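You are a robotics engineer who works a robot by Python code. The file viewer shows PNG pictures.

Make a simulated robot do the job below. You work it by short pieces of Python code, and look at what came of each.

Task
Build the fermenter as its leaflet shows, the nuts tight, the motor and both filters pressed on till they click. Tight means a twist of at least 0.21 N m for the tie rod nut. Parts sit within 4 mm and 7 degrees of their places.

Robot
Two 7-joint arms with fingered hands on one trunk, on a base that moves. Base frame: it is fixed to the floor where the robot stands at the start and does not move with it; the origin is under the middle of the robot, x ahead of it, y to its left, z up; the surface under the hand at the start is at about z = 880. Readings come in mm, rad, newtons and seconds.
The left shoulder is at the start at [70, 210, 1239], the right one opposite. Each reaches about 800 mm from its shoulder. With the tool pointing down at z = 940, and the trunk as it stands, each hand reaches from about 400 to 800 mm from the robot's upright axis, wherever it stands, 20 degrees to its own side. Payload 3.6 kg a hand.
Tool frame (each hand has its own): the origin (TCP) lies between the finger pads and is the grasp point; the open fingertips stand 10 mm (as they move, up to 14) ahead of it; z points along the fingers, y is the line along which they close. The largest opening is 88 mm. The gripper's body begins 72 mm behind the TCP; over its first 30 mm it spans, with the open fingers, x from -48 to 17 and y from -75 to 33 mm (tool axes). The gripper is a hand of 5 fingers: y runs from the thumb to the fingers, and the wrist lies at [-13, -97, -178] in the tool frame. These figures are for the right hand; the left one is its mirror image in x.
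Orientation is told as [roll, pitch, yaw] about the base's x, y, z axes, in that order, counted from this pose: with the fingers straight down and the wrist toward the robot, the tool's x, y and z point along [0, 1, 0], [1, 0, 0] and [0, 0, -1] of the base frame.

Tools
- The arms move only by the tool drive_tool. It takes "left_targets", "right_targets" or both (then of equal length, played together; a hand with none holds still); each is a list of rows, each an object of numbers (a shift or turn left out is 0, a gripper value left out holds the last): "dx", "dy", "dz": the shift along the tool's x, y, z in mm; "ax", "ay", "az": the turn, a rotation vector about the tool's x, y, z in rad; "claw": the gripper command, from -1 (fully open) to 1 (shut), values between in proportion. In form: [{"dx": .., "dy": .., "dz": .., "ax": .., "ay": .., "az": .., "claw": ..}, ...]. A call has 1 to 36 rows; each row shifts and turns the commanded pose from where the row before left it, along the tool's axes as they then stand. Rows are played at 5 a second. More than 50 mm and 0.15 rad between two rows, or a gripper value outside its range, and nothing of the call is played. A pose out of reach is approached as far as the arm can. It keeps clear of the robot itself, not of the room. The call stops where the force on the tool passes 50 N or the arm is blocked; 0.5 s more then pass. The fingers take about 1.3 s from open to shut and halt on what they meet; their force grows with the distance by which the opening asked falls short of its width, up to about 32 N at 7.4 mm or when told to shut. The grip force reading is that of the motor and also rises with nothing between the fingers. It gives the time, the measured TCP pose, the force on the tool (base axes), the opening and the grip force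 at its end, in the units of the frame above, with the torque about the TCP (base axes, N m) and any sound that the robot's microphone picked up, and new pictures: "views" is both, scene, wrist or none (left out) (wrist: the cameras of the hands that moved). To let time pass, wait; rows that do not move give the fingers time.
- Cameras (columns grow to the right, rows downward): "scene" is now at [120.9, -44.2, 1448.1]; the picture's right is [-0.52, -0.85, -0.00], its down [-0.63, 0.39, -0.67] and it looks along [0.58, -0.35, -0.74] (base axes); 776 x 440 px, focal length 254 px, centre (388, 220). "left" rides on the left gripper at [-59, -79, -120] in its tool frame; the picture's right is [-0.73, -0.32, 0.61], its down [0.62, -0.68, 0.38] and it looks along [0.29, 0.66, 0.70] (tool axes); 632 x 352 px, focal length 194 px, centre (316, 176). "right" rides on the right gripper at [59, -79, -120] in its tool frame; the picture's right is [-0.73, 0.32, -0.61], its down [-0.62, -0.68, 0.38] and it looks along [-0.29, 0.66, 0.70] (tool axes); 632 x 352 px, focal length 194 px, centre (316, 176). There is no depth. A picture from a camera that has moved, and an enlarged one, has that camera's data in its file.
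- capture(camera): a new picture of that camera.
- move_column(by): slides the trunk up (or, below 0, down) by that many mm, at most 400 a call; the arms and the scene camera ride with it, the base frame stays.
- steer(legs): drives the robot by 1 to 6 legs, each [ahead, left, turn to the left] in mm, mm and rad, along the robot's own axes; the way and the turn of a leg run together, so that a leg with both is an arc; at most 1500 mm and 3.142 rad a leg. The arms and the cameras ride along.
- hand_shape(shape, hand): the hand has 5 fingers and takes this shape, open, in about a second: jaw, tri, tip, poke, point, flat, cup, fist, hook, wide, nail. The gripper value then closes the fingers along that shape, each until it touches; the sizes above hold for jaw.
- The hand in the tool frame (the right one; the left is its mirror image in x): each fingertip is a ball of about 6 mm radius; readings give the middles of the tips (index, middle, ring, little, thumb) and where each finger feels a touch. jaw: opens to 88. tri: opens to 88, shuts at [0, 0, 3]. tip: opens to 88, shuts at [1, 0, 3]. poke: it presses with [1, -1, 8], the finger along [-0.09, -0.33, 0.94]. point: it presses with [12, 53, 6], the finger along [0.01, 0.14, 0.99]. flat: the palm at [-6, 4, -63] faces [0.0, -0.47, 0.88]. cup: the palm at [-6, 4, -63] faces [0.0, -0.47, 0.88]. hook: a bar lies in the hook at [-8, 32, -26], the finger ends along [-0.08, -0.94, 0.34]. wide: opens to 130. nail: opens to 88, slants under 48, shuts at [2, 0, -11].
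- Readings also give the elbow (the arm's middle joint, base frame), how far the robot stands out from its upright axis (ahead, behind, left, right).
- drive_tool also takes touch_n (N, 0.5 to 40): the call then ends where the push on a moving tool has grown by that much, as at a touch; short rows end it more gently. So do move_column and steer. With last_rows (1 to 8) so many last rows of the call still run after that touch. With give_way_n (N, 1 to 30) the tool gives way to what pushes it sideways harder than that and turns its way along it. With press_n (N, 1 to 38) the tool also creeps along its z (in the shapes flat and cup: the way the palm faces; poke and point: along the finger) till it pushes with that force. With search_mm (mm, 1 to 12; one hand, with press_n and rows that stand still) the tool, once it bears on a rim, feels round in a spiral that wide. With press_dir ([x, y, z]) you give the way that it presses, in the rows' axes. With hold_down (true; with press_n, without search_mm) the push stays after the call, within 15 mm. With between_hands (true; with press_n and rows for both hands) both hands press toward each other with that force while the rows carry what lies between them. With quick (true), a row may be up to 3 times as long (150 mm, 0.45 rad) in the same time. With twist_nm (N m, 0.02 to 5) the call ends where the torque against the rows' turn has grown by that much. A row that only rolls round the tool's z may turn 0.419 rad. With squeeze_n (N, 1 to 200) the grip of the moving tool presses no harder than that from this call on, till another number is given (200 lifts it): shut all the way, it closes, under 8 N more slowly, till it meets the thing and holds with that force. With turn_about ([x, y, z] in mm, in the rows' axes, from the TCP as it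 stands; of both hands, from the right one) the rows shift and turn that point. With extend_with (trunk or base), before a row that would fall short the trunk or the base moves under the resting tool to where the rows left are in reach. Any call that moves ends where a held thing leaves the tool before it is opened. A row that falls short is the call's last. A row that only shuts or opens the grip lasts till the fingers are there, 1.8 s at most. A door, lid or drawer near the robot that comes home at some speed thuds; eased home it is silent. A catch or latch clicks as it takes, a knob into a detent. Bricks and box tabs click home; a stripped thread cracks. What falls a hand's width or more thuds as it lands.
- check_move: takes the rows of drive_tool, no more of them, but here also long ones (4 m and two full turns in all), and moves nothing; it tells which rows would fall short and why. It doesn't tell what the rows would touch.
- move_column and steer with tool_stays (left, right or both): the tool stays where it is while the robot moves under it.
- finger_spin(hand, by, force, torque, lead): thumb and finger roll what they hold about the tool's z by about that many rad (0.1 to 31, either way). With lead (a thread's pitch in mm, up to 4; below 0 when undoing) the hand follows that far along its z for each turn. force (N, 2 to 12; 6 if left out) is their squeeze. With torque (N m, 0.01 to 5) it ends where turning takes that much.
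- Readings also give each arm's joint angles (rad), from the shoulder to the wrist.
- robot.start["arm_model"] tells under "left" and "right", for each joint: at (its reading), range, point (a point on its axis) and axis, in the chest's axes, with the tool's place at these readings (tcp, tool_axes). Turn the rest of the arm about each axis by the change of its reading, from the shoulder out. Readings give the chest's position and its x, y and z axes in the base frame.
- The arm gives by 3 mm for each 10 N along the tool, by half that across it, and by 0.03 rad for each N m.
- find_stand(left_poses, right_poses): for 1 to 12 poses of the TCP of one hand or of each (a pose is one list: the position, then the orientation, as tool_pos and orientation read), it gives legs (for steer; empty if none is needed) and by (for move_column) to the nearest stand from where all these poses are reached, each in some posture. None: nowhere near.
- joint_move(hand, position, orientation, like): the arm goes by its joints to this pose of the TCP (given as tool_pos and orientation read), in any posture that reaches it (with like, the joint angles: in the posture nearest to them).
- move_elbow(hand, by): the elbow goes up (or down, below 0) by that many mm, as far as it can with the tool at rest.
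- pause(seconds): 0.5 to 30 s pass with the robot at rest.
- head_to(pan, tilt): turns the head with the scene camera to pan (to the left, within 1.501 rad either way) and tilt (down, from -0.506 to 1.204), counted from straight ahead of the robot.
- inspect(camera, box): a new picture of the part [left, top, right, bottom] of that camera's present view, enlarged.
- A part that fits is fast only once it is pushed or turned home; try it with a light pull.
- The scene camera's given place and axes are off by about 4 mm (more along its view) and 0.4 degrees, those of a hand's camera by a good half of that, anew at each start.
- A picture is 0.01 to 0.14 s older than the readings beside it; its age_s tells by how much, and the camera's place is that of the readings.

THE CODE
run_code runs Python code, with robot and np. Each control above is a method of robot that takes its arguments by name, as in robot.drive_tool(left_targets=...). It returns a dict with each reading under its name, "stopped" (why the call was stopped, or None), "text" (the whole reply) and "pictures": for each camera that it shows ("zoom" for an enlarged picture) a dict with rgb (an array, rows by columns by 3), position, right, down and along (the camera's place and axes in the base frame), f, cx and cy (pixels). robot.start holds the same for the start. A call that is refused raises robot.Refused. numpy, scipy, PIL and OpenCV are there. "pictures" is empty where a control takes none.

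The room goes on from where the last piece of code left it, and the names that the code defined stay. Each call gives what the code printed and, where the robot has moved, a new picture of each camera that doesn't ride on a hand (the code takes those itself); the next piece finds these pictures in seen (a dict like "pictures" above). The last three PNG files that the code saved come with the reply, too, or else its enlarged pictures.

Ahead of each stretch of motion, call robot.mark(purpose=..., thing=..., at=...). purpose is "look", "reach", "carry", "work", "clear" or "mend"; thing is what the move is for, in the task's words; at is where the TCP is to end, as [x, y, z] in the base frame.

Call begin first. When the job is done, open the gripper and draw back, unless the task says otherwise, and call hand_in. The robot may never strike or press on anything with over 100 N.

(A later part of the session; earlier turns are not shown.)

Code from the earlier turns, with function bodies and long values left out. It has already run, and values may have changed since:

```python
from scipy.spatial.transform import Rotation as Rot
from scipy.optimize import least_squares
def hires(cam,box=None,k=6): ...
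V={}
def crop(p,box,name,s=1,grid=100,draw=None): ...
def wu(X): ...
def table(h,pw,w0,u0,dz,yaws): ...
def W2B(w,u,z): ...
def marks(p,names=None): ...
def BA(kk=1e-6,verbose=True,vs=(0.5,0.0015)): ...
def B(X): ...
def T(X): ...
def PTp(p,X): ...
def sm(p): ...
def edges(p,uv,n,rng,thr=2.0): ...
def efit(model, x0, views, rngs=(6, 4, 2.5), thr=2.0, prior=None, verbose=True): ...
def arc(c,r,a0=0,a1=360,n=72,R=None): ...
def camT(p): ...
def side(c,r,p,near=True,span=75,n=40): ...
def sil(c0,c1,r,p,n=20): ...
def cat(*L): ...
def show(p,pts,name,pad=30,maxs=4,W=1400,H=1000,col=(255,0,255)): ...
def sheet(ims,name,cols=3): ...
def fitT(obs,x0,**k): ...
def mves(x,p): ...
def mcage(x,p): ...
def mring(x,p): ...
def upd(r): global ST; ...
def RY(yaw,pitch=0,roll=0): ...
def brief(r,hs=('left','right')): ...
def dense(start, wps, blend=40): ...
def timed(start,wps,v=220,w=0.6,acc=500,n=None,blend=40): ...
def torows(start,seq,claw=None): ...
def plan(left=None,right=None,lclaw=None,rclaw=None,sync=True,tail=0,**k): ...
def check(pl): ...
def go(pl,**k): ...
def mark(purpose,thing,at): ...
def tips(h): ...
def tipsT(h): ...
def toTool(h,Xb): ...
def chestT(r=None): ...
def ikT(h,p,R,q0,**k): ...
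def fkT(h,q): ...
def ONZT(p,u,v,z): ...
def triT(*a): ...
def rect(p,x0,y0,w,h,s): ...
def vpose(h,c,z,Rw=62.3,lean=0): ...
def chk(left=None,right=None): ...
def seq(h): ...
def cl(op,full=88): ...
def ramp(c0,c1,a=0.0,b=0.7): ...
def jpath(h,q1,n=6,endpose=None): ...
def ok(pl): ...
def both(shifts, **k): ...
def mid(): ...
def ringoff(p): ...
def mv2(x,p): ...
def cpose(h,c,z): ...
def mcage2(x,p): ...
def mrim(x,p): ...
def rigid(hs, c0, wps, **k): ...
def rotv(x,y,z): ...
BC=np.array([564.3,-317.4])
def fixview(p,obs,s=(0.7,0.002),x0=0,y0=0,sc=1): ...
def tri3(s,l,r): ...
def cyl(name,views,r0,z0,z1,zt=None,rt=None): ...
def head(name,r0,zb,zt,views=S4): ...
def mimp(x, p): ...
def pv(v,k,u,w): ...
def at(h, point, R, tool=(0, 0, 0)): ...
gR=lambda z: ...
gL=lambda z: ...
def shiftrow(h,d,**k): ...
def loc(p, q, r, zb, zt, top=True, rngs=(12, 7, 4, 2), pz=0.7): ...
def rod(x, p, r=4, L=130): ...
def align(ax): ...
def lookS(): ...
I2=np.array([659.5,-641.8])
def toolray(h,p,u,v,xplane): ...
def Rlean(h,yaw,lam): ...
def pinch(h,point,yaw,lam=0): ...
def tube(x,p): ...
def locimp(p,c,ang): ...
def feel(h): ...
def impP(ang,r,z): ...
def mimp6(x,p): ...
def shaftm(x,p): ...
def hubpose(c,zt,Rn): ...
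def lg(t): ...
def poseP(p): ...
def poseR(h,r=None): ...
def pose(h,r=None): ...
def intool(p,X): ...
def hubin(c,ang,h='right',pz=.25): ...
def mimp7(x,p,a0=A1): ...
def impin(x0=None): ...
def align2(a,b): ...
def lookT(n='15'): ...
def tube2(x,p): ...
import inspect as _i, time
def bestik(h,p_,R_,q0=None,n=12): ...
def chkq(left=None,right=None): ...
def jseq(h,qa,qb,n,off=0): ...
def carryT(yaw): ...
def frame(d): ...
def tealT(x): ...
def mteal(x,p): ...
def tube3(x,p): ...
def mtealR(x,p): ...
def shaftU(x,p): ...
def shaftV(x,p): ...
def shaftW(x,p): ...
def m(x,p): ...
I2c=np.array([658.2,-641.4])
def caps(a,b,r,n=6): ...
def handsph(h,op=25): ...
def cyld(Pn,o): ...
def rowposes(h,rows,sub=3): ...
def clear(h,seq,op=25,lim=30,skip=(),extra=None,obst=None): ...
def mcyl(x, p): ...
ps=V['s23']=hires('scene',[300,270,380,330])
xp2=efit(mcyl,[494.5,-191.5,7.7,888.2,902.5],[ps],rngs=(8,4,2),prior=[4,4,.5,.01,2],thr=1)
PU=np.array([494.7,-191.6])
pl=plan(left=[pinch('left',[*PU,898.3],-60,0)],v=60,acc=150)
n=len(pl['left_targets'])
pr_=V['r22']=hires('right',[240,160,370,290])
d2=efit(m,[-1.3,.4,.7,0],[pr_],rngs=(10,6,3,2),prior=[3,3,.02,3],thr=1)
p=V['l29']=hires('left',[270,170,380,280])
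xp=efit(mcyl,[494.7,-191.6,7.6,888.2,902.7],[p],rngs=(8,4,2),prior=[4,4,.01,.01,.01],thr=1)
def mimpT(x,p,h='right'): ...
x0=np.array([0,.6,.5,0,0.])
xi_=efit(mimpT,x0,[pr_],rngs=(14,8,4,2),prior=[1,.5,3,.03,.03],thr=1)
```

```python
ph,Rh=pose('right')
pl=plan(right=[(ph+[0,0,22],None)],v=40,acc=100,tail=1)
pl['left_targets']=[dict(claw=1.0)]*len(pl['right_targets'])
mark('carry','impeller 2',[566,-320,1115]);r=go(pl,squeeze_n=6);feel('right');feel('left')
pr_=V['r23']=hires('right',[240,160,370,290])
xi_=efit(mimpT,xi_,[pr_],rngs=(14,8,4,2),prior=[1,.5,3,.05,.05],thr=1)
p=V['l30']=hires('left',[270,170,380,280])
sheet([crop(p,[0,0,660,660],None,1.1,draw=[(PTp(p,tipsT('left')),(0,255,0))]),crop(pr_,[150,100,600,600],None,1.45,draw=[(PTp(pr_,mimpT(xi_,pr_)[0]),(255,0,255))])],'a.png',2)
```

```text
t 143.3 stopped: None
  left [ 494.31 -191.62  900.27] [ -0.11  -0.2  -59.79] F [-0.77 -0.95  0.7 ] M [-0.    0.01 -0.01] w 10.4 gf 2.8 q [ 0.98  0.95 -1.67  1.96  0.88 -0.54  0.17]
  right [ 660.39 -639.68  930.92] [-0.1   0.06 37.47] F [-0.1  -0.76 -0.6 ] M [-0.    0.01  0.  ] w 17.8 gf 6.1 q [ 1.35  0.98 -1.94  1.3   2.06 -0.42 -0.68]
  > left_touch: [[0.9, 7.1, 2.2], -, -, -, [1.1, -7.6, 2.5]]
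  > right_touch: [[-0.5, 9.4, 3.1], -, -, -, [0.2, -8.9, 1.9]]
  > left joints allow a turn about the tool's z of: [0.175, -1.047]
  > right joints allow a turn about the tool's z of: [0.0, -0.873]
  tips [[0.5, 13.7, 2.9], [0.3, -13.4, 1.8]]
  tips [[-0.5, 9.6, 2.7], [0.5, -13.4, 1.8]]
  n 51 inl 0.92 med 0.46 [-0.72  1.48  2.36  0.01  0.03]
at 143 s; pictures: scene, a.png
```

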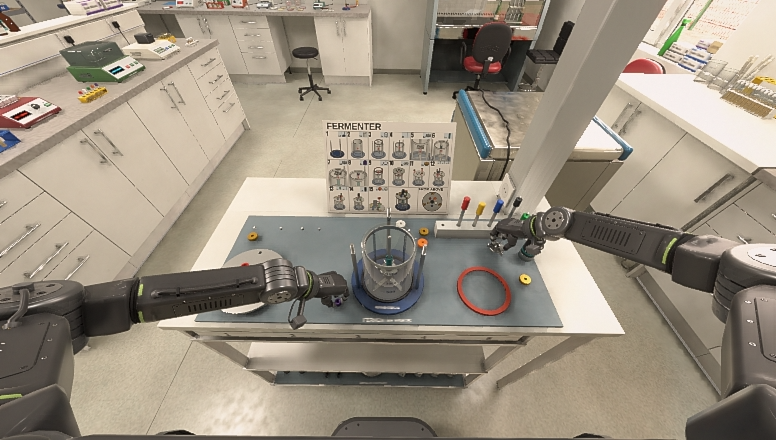

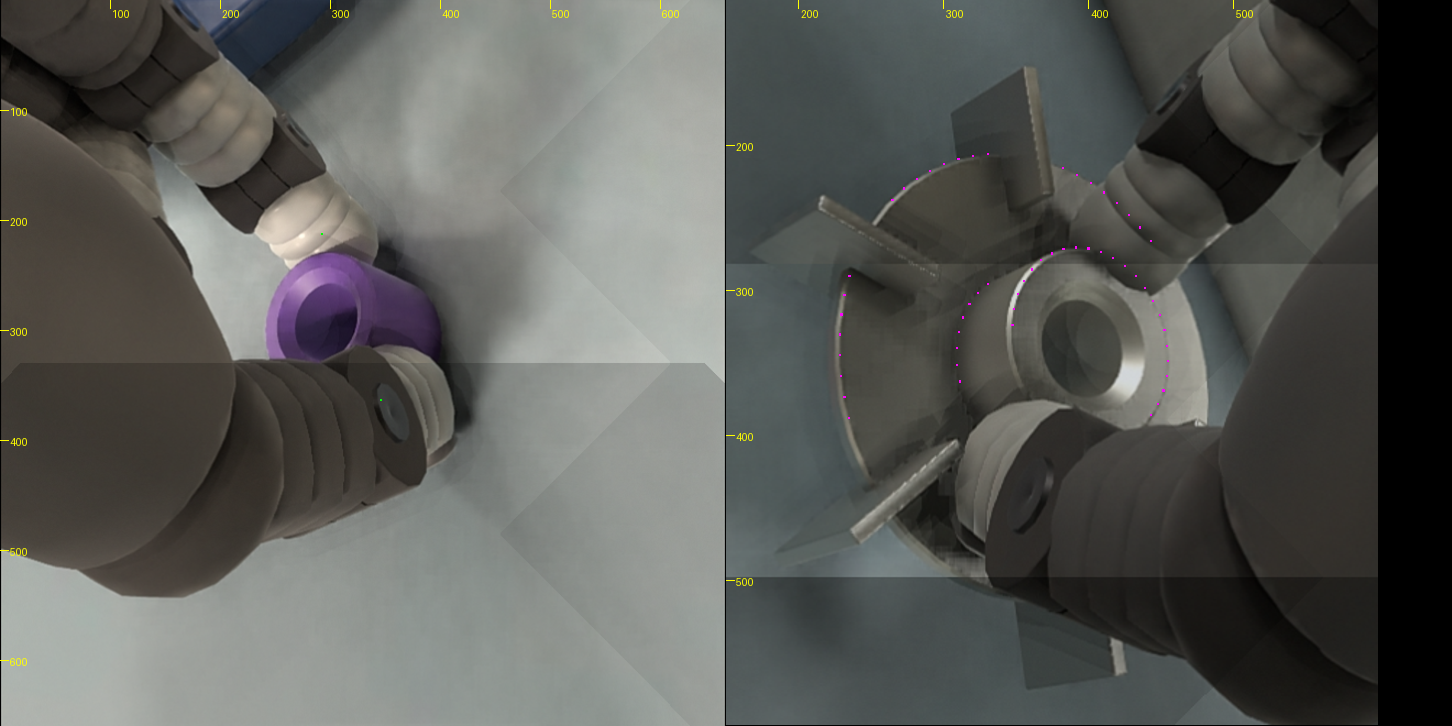

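```python
ps=V['s24']=hires('scene',[340,200,440,300])
xs2=efit(shaftV,[566.2,-319.7,4],[V['l27'],ps],rngs=(8,4,2),prior=[3,3,.01],thr=1)
def impfoot(x):
    ax=Rot.from_rotvec([x[3],x[4],0]).as_matrix()[:,2];return x[:3]+ax*20.6,ax
FT,AXT=impfoot(xi_);print(FT,AXT)
ph,Rh=pose('right')
end=at('right',[xs2[0],xs2[1],1096],RY(33),FT)
pl=plan(right=[(ph+[-6,6,130],None,60),(np.array([610,-480,1150]),None,70),(end[0]+[0,0,22],None,20),end],v=180,acc=250)
clear('right',pl,18,extra=[[0,0,14,29]])
if ok(pl):
    r=go(pl);feel('right')
    pr_=V['r24']=hires('right',[200,160,370,300])
    xi2_=efit(mimpT,xi_,[pr_],rngs=(8,4,2),prior=[1,.5,3,.05,.05],thr=1)
    ps=V['s25']=hires('scene',[340,190,440,300])
    sheet([crop(pr_,[0,0,1020,840],None,.85,draw=[(PTp(pr_,mimpT(xi2_,pr_)[0]),(255,0,255)),(PTp(pr_,shaftV(xs2,pr_)[0]),(0,255,0))]),crop(ps,[100,0,700,600],None,1.19,draw=[(PTp(ps,mimpT(xi2_,ps)[0]),(255,0,255)),(PTp(ps,shaftV(xs2,ps)[0]),(0,255,0))])],'a.png',2)
```

```text
n 157 inl 0.97 med 0.27 [ 565.62 -319.34    4.  ]
[-0.2   1.29 22.95] [ 0.03 -0.01  1.  ]
right clear {'rodC': (27.3, 39, [0.0, 0.0, 14.0]), 'vessel': (14.0, 51, [0.0, 0.0, 14.0]), 'motor': (29.8, 0, [-33.0, -60.0, -87.0]), 'blue': (22.3, 0, [-33.0, 18.0, -87.0]), 'black': (22.5, 0, [-38.0, 20.0, -75.0])} of 52
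t 147.9 stopped: None
  right [ 560.85 -321.8  1117.4 ] [ 0.13  0.04 33.04] F [ 0.22 -0.04 -0.4 ] M [ 0.02 -0.03  0.  ] w 17.7 gf 5.7 q [ 1.91  0.52 -2.02  2.07  1.05 -0.86  1.24]
  > left_touch: [[1.1, 7.1, 3.5], -, -, -, [0.2, -8.0, 2.2]]
  > right_touch: [[-0.2, 11.4, 3.4], -, -, -, [-0.4, -8.4, 1.8]]
  > right joints allow a turn about the tool's z of: [2.094, -0.524]
  tips [[0.5, 13.7, 2.9], [-0.5, -12.4, 1.1]]
  n 52 inl 0.85 med 0.28 [-0.97  2.04  3.32 -0.    0.01]
at 148 s; pictures: scene, a.png
```

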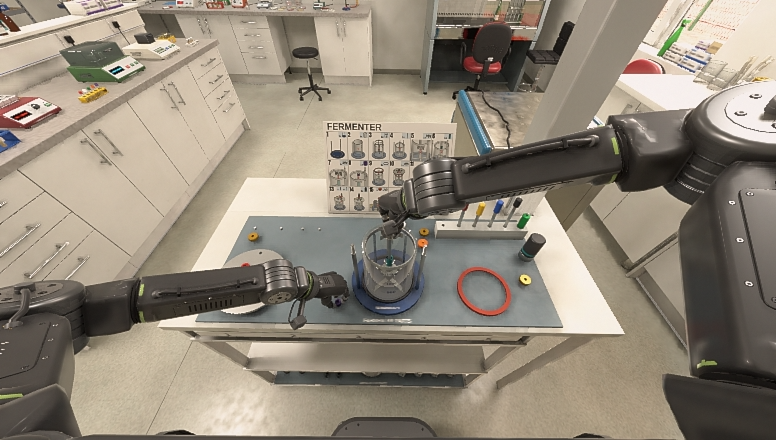

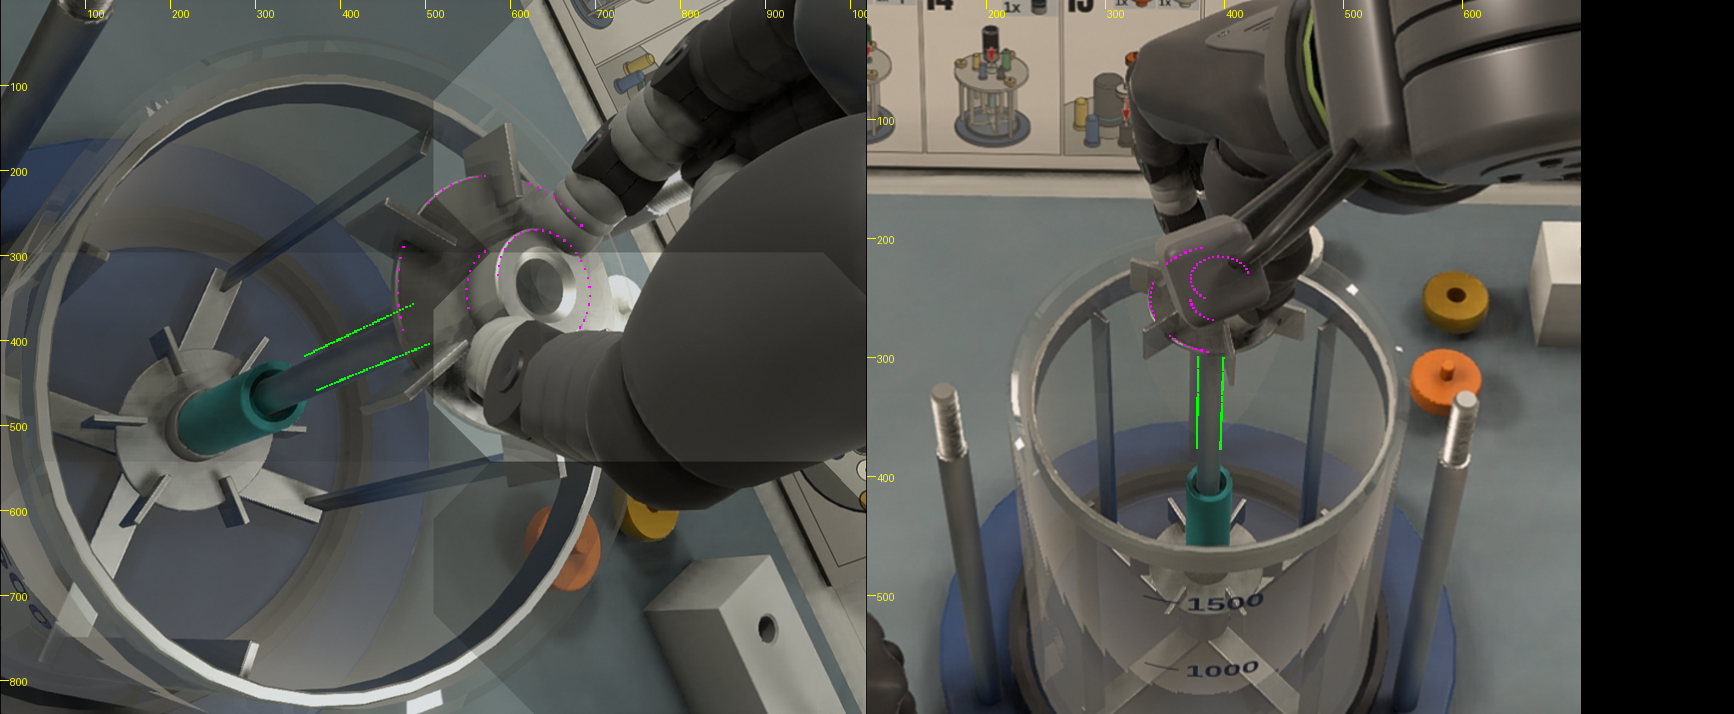

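```python
FT=np.array([-0.7,1.7,23.6]);STOP=np.array([565.8,-319.4,1085.5]);ph,Rh=pose('right')
w=[at('right',STOP+[0,0,4.5],Rh,FT)+(1.5,),at('right',STOP+[-0.2,0,-38],Rh,FT)]
pl=plan(right=w,v=28,acc=60);print([round(x['dz'],1) for x in pl['right_targets']])
mark('carry','impeller 2',w[-1][0]);r=go(pl,touch_n=1.5);feel('right')
pr_=V['r25']=hires('right',[200,160,370,300],k=4)
crop(pr_,[0,0,680,560],'a.png',1.5,draw=[(PTp(pr_,mimpT(xi2_,pr_)[0]),(255,0,255))])
```

```text
[0.8, 2.5, 5.3, 5.5, 5.5, 5.5, 5.5, 5.5, 5.4, 3.5, 1.2]
t 150.7 stopped: None
  right [ 564.65 -319.72 1072.34] [ 0.15  0.01 32.99] F [-1.26 -0.67 -0.8 ] M [ 0.    0.03 -0.02] w 17.5 gf 6.4 q [ 1.82  0.48 -2.07  2.03  0.92 -0.83  1.31]
  > left_touch: [[1.0, 7.1, 4.1], -, -, -, [1.0, -7.9, 1.9]]
  > right_touch: [[0.0, 11.1, 2.9], -, -, -, [-0.8, -7.0, 3.0]]
  > right joints allow a turn about the tool's z of: [2.269, -0.349]
  tips [[0.5, 13.7, 2.9], [-0.6, -11.1, 1.4]]
at 151 s; pictures: scene, a.png
```

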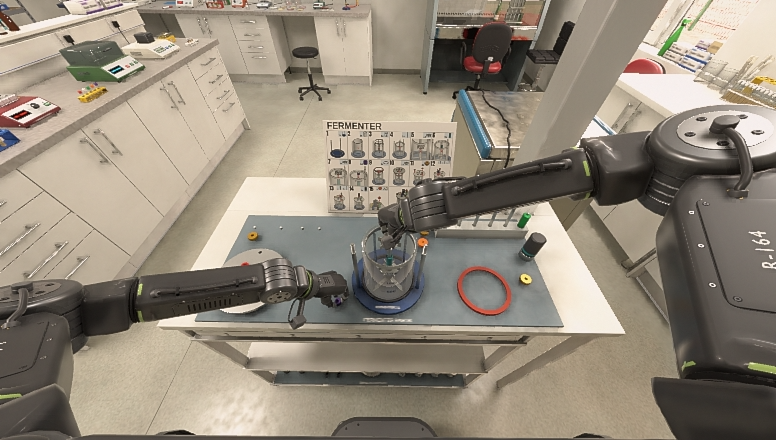

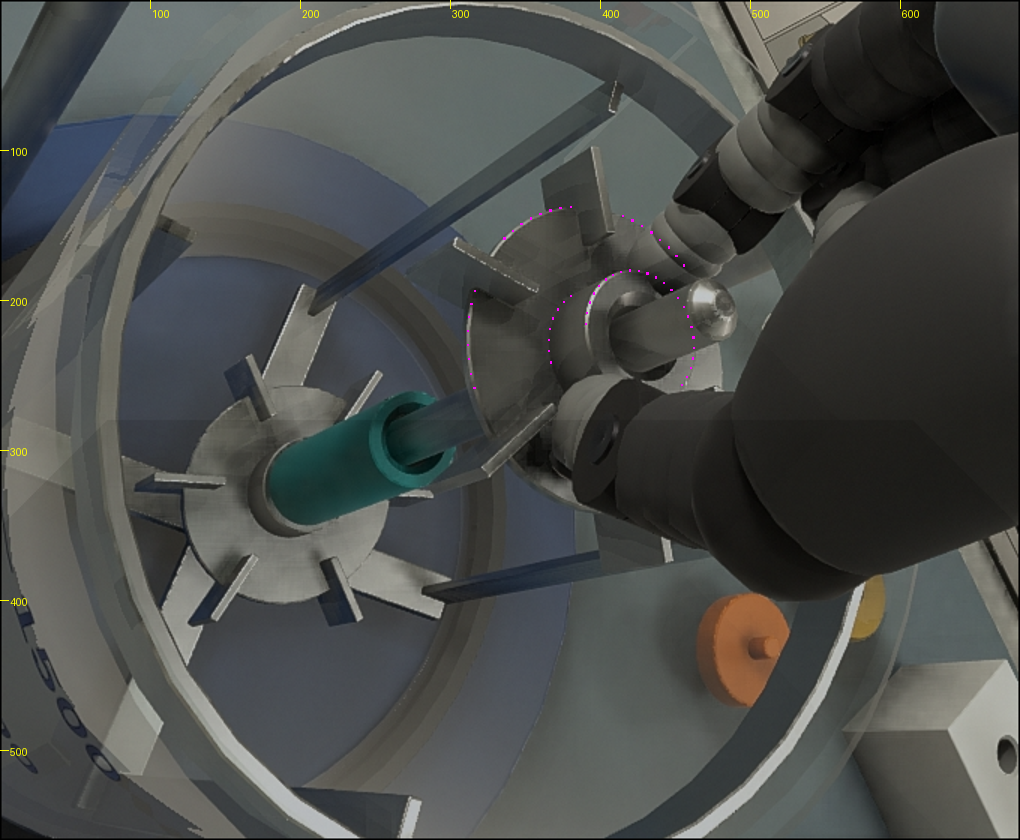

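```python
r=go(dict(right_targets=[dict(claw=cl(30)),dict(claw=cl(30))]))
pr_=V['r26']=hires('right',[200,160,370,300],k=4)
crop(pr_,[0,0,680,560],'a.png',1.2)
ps=V['s26']=hires('scene',[440,250,530,330])
crop(ps,[0,0,774,480],'b.png',2)
print(list(V.keys()))
```

```text
t 152.5 stopped: None
  right [ 564.75 -319.7  1072.44] [ 0.15  0.   32.97] F [-0.07  0.6   0.  ] M [0.01 0.   0.03] w 31.6 gf 0.1 q [ 1.82  0.48 -2.07  2.03  0.92 -0.83  1.31]
  > left_mean force: [-0.23, -0.04, 0.41]
  > left_touch: [[0.7, 7.1, 3.7], -, -, -, [2.3, -8.0, 2.0]]
  > right_mean force: [0.1, -0.08, -0.17]
  > right joints allow a turn about the tool's z of: [2.269, -0.349]
['s0', 'l0', 'r0', 's1', 'l1', 'r1', 'l2', 'r2', 's3', 'l3', 'r3', 's4', 'l4', 'r4', 'l5', 'r5', 's6', 'l6', 'r6', 's7', 'l7', 'r7', 'l8', 'r8', 's8', 's9', 'l9', 'r9', 's10', 'l10', 'r10', 's11', 'l11', 'r11', 's12', 'r12', 'l12', 'l13', 'r13', 's13', 's14', 'r14', 's15', 'r15', 'l20', 'l21', 'l22', 's20', 'l23', 'l24', 's21', 'l25', 'l26', 'l27', 's22', 'r20', 'r21', 'l28', 's23', 'r22', 'l29', 'r23', 'l30', 's24', 'r24', 's25', 'r25', 'r26', 's26']
at 153 s; pictures: scene, a.png, b.png
```

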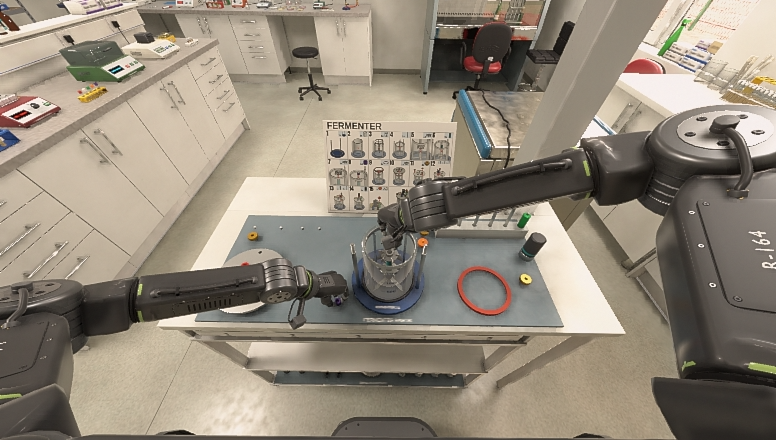

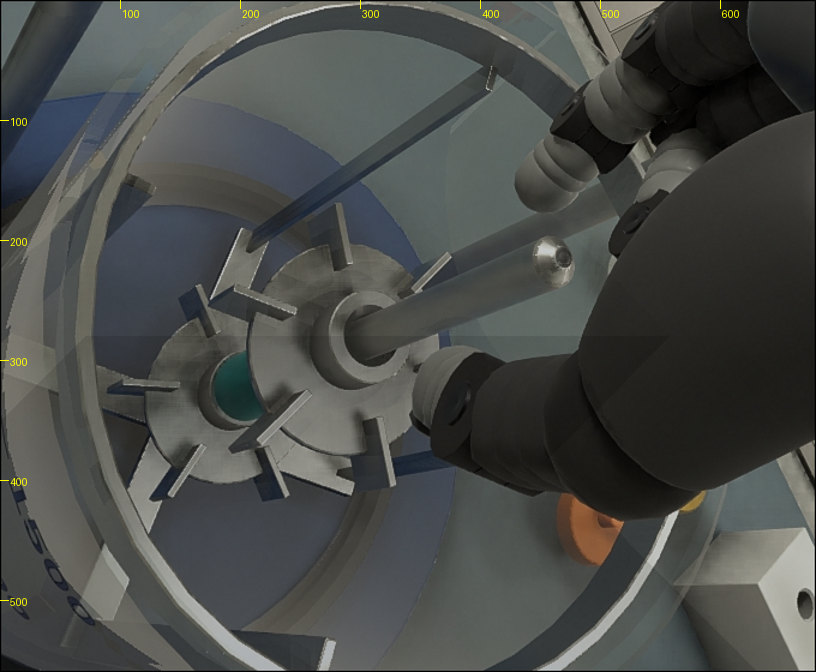

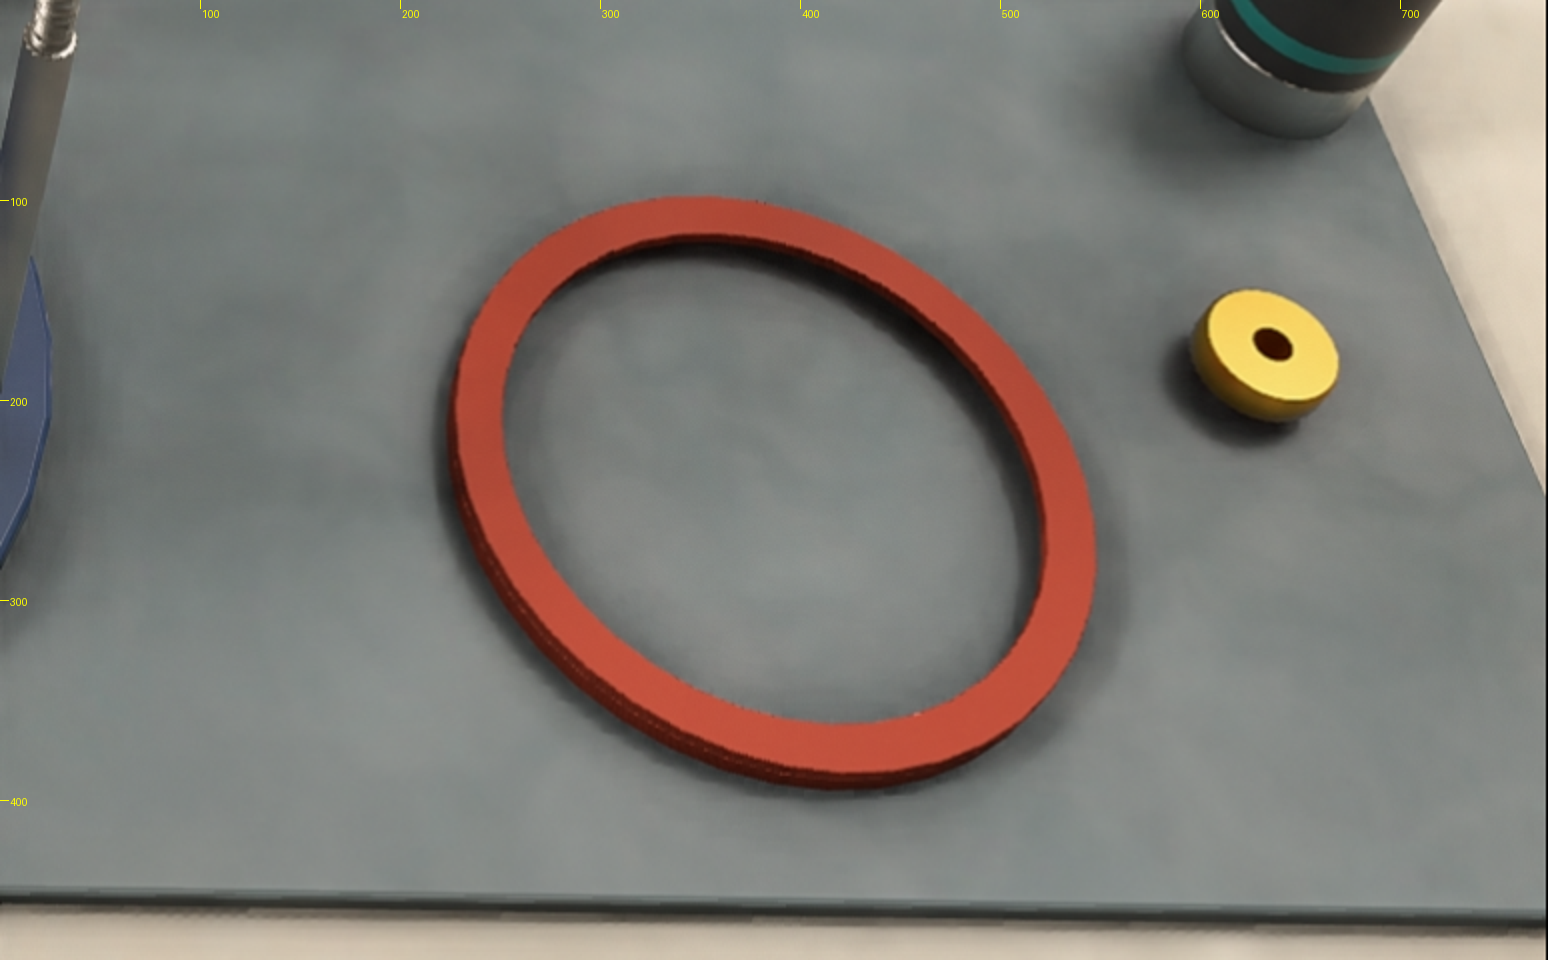

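```python
def mgas(x,p):
    # w,u,top z,outer r,inner r,bottom z,flange underside z
    c=np.array(x[:2])
    return cat(side(np.r_[c,x[2]],x[3],p,False,85,40),side(np.r_[c,x[2]],x[3],p,True,60,30),arc(np.r_[c,x[2]],x[4],n=72),side(np.r_[c,x[5]],x[3],p,True,50,24),side(np.r_[c,x[6]],x[4],p,False,50,24))
ps=V['s26']
a_=ONZT(ps,385,242,895);print(a_)
xg=efit(mgas,[a_[0],a_[1],895,71,59.5,887,891.5],[ps],rngs=(10,5,3,2),prior=[4,4,.01,2,2,2,2],thr=1)
ims=[crop(ps,[200,80,580,420],None,2.5,draw=[(PTp(ps,mgas(xg,ps)[0]),(0,255,255))])]
p=V['l26'];ims.append(crop(p,[200,0,450,120],None,3.8,draw=[(PTp(p,mgas(xg,p)[0]),(0,255,255))]))
sheet(ims,'a.png',2)
for k in V:
    p=V[k];uv=PTp(p,np.array([[xg[0],xg[1],892]]))[0];H_,W_=p['rgb'].shape[:2]
    if 0<uv[0]<W_ and 0<uv[1]<H_ and (B(np.array([xg[0],xg[1],892]))-p['position'])@p['along']>0: print(k,uv.round(0),(W_,H_),round(p['f']),np.linalg.norm(camT(p)-[xg[0],xg[1],892]).round(0),camT(p).round(0))
```

```text
[ 533.95 -576.82  895.  ]
  n 190 inl 0.98 med 0.04 [ 538.72 -578.09  895.     70.1    59.73  877.3   880.18]
s0 [1822.  867.] (2550, 1560) 1526 903.0 [ 121.   -7. 1453.]
r0 [1882. 1737.] (2520, 1992) 1166 593.0 [ 355. -271. 1365.]
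s1 [1786. 1047.] (2340, 1320) 1526 764.0 [ 212. -318. 1532.]
l1 [1660.  961.] (2292, 1692) 1166 538.0 [ 497. -464. 1416.]
r1 [1059. 1123.] (1860, 1620) 1166 590.0 [ 354. -674. 1444.]
l2 [327. 327.] (1830, 1902) 1166 668.0 [ 517.   14. 1200.]
l3 [274.  93.] (640, 680) 777 618.0 [ 507. -180. 1363.]
l4 [455.  26.] (1100, 1100) 972 484.0 [ 508. -181. 1166.]
l6 [575.  16.] (1000, 1100) 972 595.0 [ 461. -186. 1333.]
l12 [766.  42.] (960, 540) 1166 560.0 [ 563.  -87. 1161.]
s26 [383. 235.] (774, 480) 1526 763.0 [ 213. -314. 1529.]
at 153 s; pictures: a.png
```

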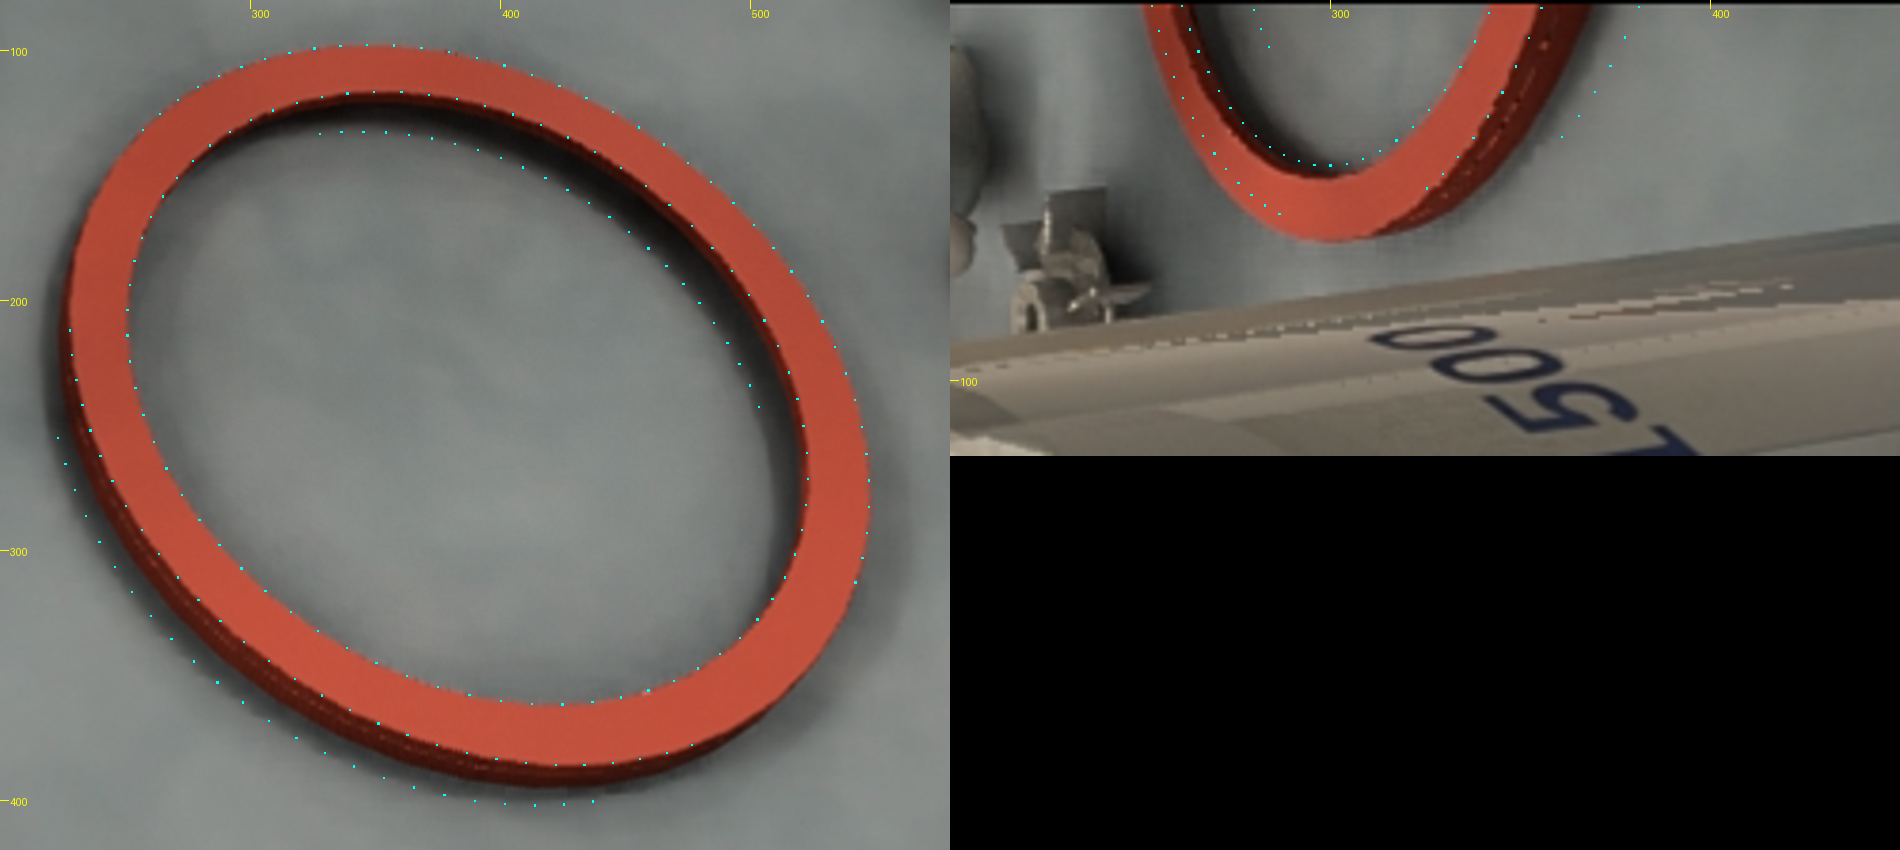

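```python
GC=np.array([538.3,-577.8]);gy=25.
def ringpt(c,r,a): return np.array(c[:2])+r*np.array([np.cos(np.radians(a)),np.sin(np.radians(a))])
gp=ringpt(GC,64.9,180+gy)
for yaw in (10,15,20,25,30):
    b=bestik('right',np.r_[ringpt(BC,65,180+yaw),1066],RY(yaw),n=2);b2=bestik('right',np.r_[ringpt(BC,65,180+yaw),1125],RY(yaw),n=2);print(yaw,None if b is None else (round(b[0],2),b[1].round(2).tolist()),None if b2 is None else round(b2[0],2))
    clear('right',[(np.r_[ringpt(BC,65,180+yaw),1064],RY(yaw))],12,skip=('vessel',))
pr0=pose('right')[0];pl0=pose('left')[0]
wr=[(pr0+[0,0,70],None,20),(np.array([500,-560,1150]),None,110),(np.r_[gp,980],RY(gy),30),(np.r_[gp,914],RY(gy))]
wl=[(pl0+[0,0,40],None,10),(np.array([492,-188,1145]),None,35),(np.array([565.6,-319.3,1135]),RY(-55),22),(np.array([565.0,-319.8,1108.5]),RY(-55))]
pl=plan(left=wl,right=wr,rclaw=ramp(cl(30),cl(25),.3,.7),v=200,acc=300)
clear('left',pl,12,extra=[[0,0,6,9]]);clear('right',pl,30);print(len(pl['left_targets']),ok(pl))
```

```text
10 (np.float64(0.25), [1.93, 0.33, -2.19, 2.27, 0.82, -1.16, 2.02]) 0.21
right clear {'rodC': (21.8, 0, [-38.0, 16.0, -44.0])} of 1
15 (np.float64(0.23), [1.87, 0.42, -2.14, 2.28, 0.78, -1.15, 1.88]) 0.2
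right clear {'rodC': (17.6, 0, [-38.0, 16.0, -44.0])} of 1
20 (np.float64(0.23), [1.8, 0.51, -2.08, 2.29, 0.75, -1.13, 1.72]) 0.19
right clear {'rodC': (14.1, 0, [-38.0, 16.0, -44.0])} of 1
25 (np.float64(0.23), [1.73, 0.59, -2.01, 2.29, 0.74, -1.1, 1.55]) 0.19
right clear {'rodC': (10.4, 0, [-38.0, 6.0, -43.0])} of 1
30 (np.float64(0.23), [1.66, 0.66, -1.94, 2.28, 0.75, -1.07, 1.37]) 0.2
right clear {'rodC': (6.3, 0, [-38.0, -3.0, -42.0])} of 1
left clear {'rodA': (25.1, 3, [15.0, 18.0, -87.0]), 'base': (21.0, 0, [-2.0, 17.0, -11.0])} of 52
right clear {'vessel': (0.4, 0, [0.0, -21.0, 2.0])} of 52
17 True
at 153 s; pictures: scene
```

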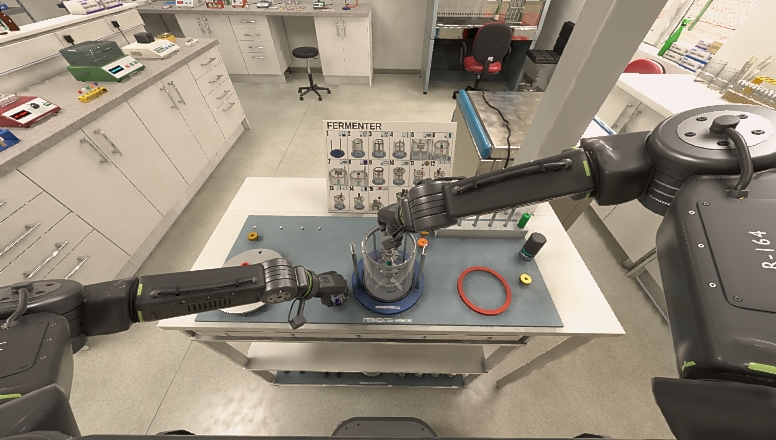

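```python
mark('carry','purple spacer',wl[-1][0]);r=go(pl);feel('left')
p=V['l31']=hires('left',[270,160,440,300])
def mpur(x,p):
    ph,Rh=pose('left');Ri=Rh@Rot.from_rotvec([x[3],x[4],0]).as_matrix();c=ph+Rh@x[:3];ax=Ri[:,2];v=Ri.T@(camT(p)-c);a0=np.degrees(np.arctan2(v[1],v[0]))
    s_=sil(c+ax*2,c+ax*13,7.6,p,8)
    return cat(arc(c,7.6,a0+90,a0+270,20,Ri),arc(c,5.9,0,360,24,Ri),arc(c+ax*14.5,7.6,a0-80,a0+5,10,Ri),s_)
xu=efit(mpur,[1.3,-.5,-2.6,0,0],[p],rngs=(12,8,4,2),prior=[1,.4,1,.1,.1],thr=1)
ps=V['s27']=hires('scene',[340,190,440,300])
xs2=efit(shaftV,[565.6,-319.3,4],[p,ps],rngs=(12,8,4,2),prior=[3,3,.01],thr=1)
sheet([crop(p,[0,0,1020,840],None,.85,draw=[(PTp(p,mpur(xu,p)[0]),(255,255,0)),(PTp(p,shaftV(xs2,p)[0]),(0,255,0))]),crop(ps,[100,0,700,600],None,1.19,draw=[(PTp(ps,mpur(xu,ps)[0]),(255,255,0)),(PTp(ps,shaftV(xs2,ps)[0]),(0,255,0))])],'a.png',2)
```

```text
t 157.4 stopped: None
  left [ 566.09 -321.42 1107.14] [  0.19   0.26 -55.35] F [ 0.1   0.03 -0.3 ] M [-0.   -0.03 -0.01] w 7.7 gf 3.4 q [ 1.41  0.59 -1.49  1.94  1.19 -1.01  0.44]
  right [ 482.44 -605.19  915.13] [-0.17  0.26 25.26] F [ 0.15 -0.16 -0.4 ] M [0.01 0.   0.  ] w 24.4 gf 0.1 q [ 1.31  1.35 -2.13  2.08  0.32 -0.44  1.07]
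  > left_touch: [[0.1, 5.7, 5.1], -, -, -, [1.3, -7.6, 2.2]]
  > left joints allow a turn about the tool's z of: [1.745, -2.443]
  > right joints allow a turn about the tool's z of: [1.047, -0.349]
  tips [[-1.0, 10.2, 4.3], [-1.0, -12.1, 3.4]]
  n 47 inl 0.81 med 0.42 [ 1.49 -0.6  -2.58 -0.04  0.04]
  n 150 inl 0.92 med 0.25 [ 564.84 -319.54    4.  ]
at 157 s; pictures: scene, a.png
```

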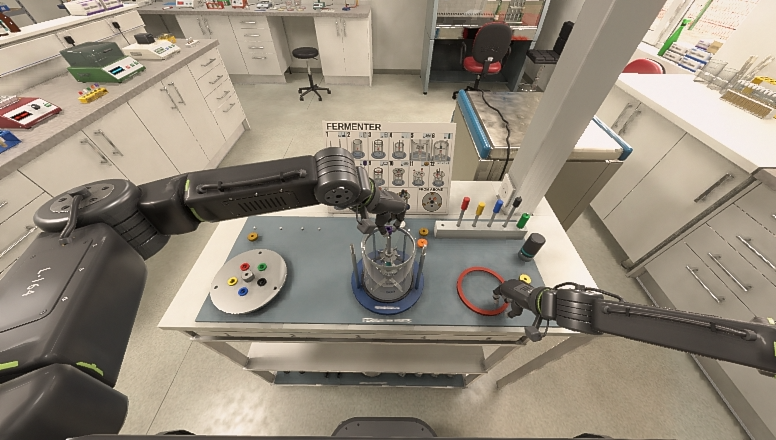

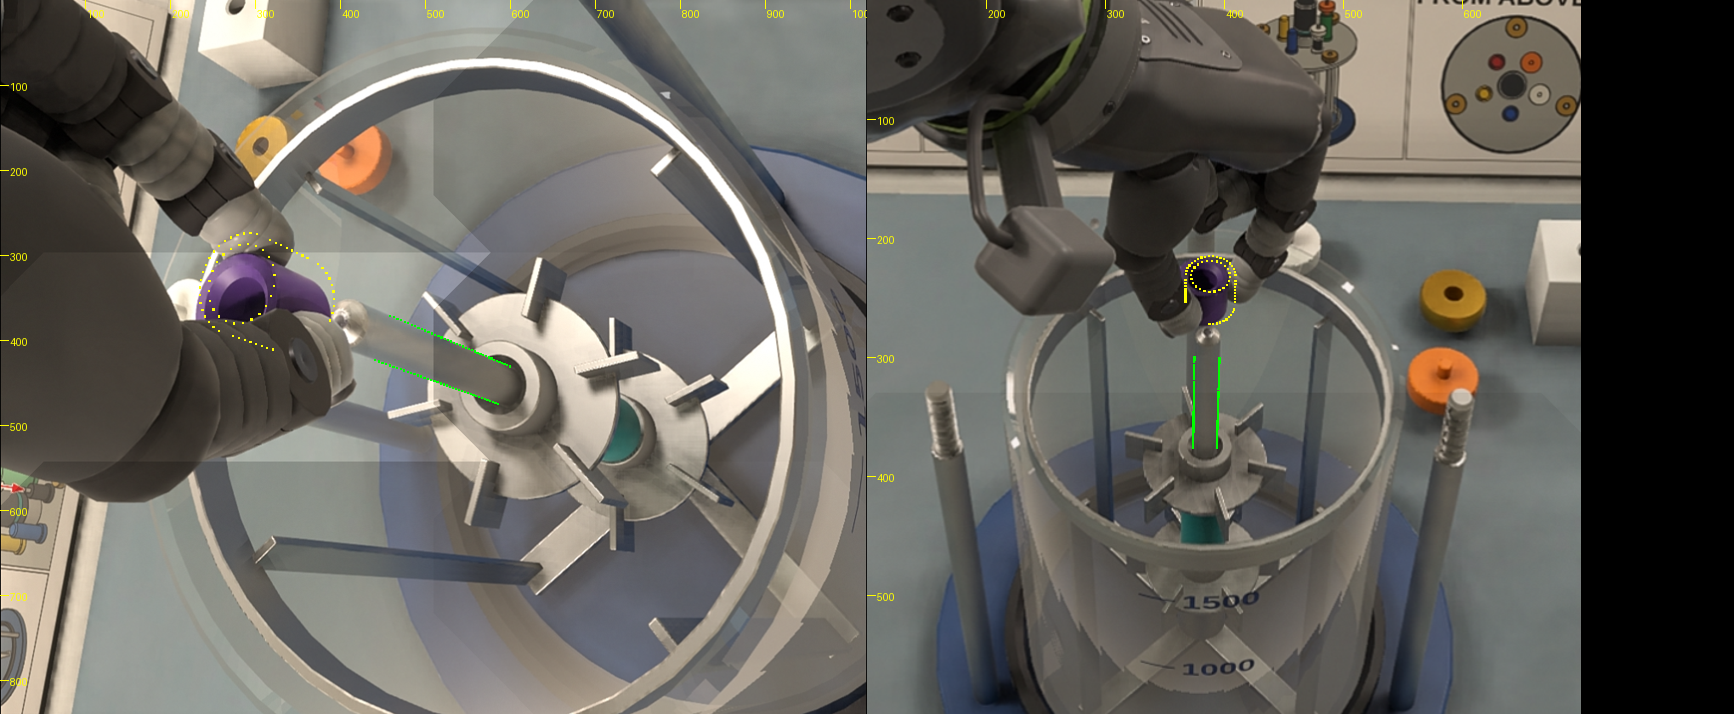

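```python
def chroma(p,f):
    a=p['rgb'].astype(np.float32);g=np.clip(f(a[...,0],a[...,1],a[...,2]),0,255).astype(np.uint8);q=dict(p);q['rgb']=np.repeat(g[...,None],3,2);
    for k in list(q):
        if k not in ('rgb','position','right','down','along','f','cx','cy','cam','ex'): q.pop(k)
    return q
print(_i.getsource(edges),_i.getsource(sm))
def mpur(x,p):
    ph,Rh=pose('left');Ri=Rh@Rot.from_rotvec([x[3],x[4],0]).as_matrix();c=ph+Rh@x[:3];ax=Ri[:,2];v=Ri.T@(camT(p)-c);a0=np.degrees(np.arctan2(v[1],v[0]))
    s_=sil(c+ax*3,c+ax*13,7.6,p,8)
    return cat(arc(c+ax*.5,7.6,a0+90,a0+270,20,Ri),arc(c+ax*1.4,4.6,0,360,24,Ri),arc(c+ax*14,7.6,a0-80,a0+80,16,Ri),s_)
xu=efit(mpur,[1.0,-2.6,-1.5,-0.05,0],[p,ps],rngs=(8,5,3,2),prior=[1,1,1,.15,.15],thr=1)
ph,Rh=pose('left');ax_=Rot.from_rotvec([xu[3],xu[4],0]).as_matrix()[:,2];FU=xu[:3]+ax_*14.5;print('foot',ph+Rh@FU,Rh@ax_)
sheet([crop(p,[180,240,480,480],None,3,draw=[(PTp(p,mpur(xu,p)[0]),(255,255,0)),(PTp(p,shaftV(xs2,p)[0]),(0,255,0))]),crop(ps,[320,180,450,310],None,5.5,draw=[(PTp(ps,mpur(xu,ps)[0]),(255,255,0)),(PTp(ps,shaftV(xs2,ps)[0]),(0,255,0))])],'a.png',2)
```

```text
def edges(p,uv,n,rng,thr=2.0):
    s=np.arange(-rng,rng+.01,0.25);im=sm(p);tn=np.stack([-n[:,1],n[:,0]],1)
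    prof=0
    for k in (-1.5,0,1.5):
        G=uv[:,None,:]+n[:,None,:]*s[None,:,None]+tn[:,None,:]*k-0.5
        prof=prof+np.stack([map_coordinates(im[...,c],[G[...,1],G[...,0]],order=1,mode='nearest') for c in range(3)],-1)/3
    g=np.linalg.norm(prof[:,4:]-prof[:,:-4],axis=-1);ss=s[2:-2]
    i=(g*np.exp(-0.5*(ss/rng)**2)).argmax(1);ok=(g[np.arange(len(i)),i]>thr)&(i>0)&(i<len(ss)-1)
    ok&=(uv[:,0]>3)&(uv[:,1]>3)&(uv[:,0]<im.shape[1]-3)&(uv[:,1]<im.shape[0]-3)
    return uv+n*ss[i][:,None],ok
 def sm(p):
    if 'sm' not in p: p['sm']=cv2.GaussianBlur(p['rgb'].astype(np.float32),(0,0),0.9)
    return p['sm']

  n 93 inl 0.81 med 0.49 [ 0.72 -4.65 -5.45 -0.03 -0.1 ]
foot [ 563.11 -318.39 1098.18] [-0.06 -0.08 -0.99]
at 157 s; pictures: a.png
```

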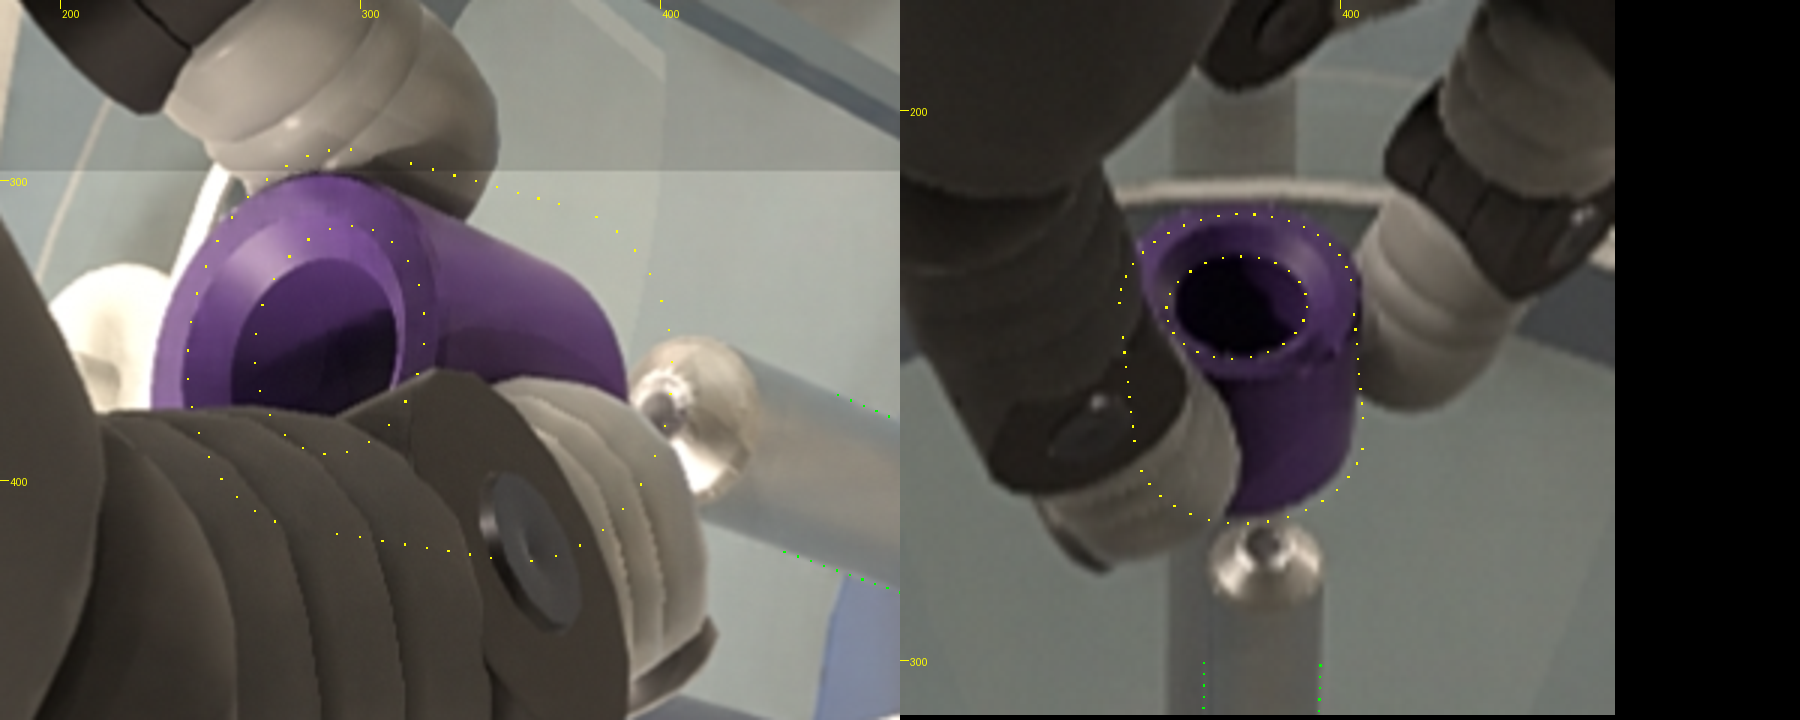

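```python
def curvefit(model,x0,obs,prior):
    # obs: (view, name of the curve, pixels); model(x,p) -> {name: dense points}
    x0=np.array(x0,float);pr=np.array(prior,float)
    def f(x):
        out=[]
        for p,k,uv in obs:
            C_=PTp(p,model(x,p)[k]);a,b=C_[:-1],C_[1:];d=b-a
            for q in uv:
                t=np.clip(((q-a)*d).sum(1)/((d*d).sum(1)+1e-9),0,1);out.append(np.linalg.norm(a+t[:,None]*d-q,axis=1).min())
        return np.r_[out,(x-x0)/pr]
    s=least_squares(f,x0,loss='soft_l1',x_scale=pr,diff_step=None);print('  rms %.2f'%np.sqrt(np.mean(s.fun[:-len(x0)]**2)),s.x);return s.x
def cpur(x,p):
    ph,Rh=pose('left');Ri=Rh@Rot.from_rotvec([x[3],x[4],0]).as_matrix();c=ph+Rh@x[:3];ax=Ri[:,2]
    if p['cam']=='scene': c=c+[x[7],x[8],0]
    s_=sil(c,c+ax*14.5,x[5],p,2)[0]
    ci=lambda c,r:np.vstack([arc(c,r,0,360,90,Ri)[0],arc(c,r,0,360,90,Ri)[0][:1]])
    return dict(top=ci(c+ax*.3,x[5]),cham=ci(c,x[6]+1.5),bore=ci(c+ax*1.5,x[6]),foot=ci(c+ax*14.3,x[5]),sil=s_[[1,0,2,3]])
A_=lambda L:np.array(L)/3+[180,240];B_=lambda L:(np.array(L)-[900,0])/5.5+[320,180]
obs=[(p,'top',A_([(153,390),(165,320),(215,220),(270,180),(320,172),(380,190),(420,240),(437,300),(435,360)])),(p,'cham',A_([(182,400),(190,330),(235,245),(290,212),(340,208),(385,245),(405,310),(403,370)])),
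(p,'bore',A_([(232,400),(240,340),(280,280),(330,258),(370,275)])),(p,'sil',A_([(420,205),(480,232),(550,265)])),(p,'foot',A_([(590,290),(615,330),(628,390)])),
(ps,'top',B_([(1142,260),(1165,222),(1245,203),(1330,228),(1362,290),(1330,355),(1260,378)])),(ps,'bore',B_([(1175,300),(1200,268),(1240,258),(1290,275),(1307,310)])),(ps,'sil',B_([(1360,330),(1355,420)])),(ps,'foot',B_([(1340,468),(1295,502),(1230,516)]))]
xu=curvefit(cpur,[.7,-2,-2,0,0,7.6,4.5,0,0],obs,[1,1,1,.2,.2,.1,.3,1,.5])
ax_=Rot.from_rotvec([xu[3],xu[4],0]).as_matrix()[:,2];FU=xu[:3]+ax_*14.5;print('foot',ph+Rh@FU,Rh@ax_)
dr=lambda p:[(PTp(p,np.vstack([v[::3] for v in cpur(xu,p).values()])),(255,255,0))]
sheet([crop(p,[180,240,480,480],None,3,draw=dr(p)),crop(ps,[320,180,450,310],None,5.5,draw=dr(ps))],'a.png',2)
print('tip',triT((p,180+662/3,240+412/3),(ps,320+(1263-900)/5.5,180+545/5.5)))
```

```text
rms 0.93 [ 3.82 -2.33 -2.26  0.01 -0.    7.6   4.38 -0.79 -0.47]
foot [ 567.75 -317.14 1094.92] [-0.01  0.01 -1.  ]
tip (array([ 564.26, -319.46, 1086.14]), array([0.16, 0.16]))
at 157 s; pictures: a.png
```

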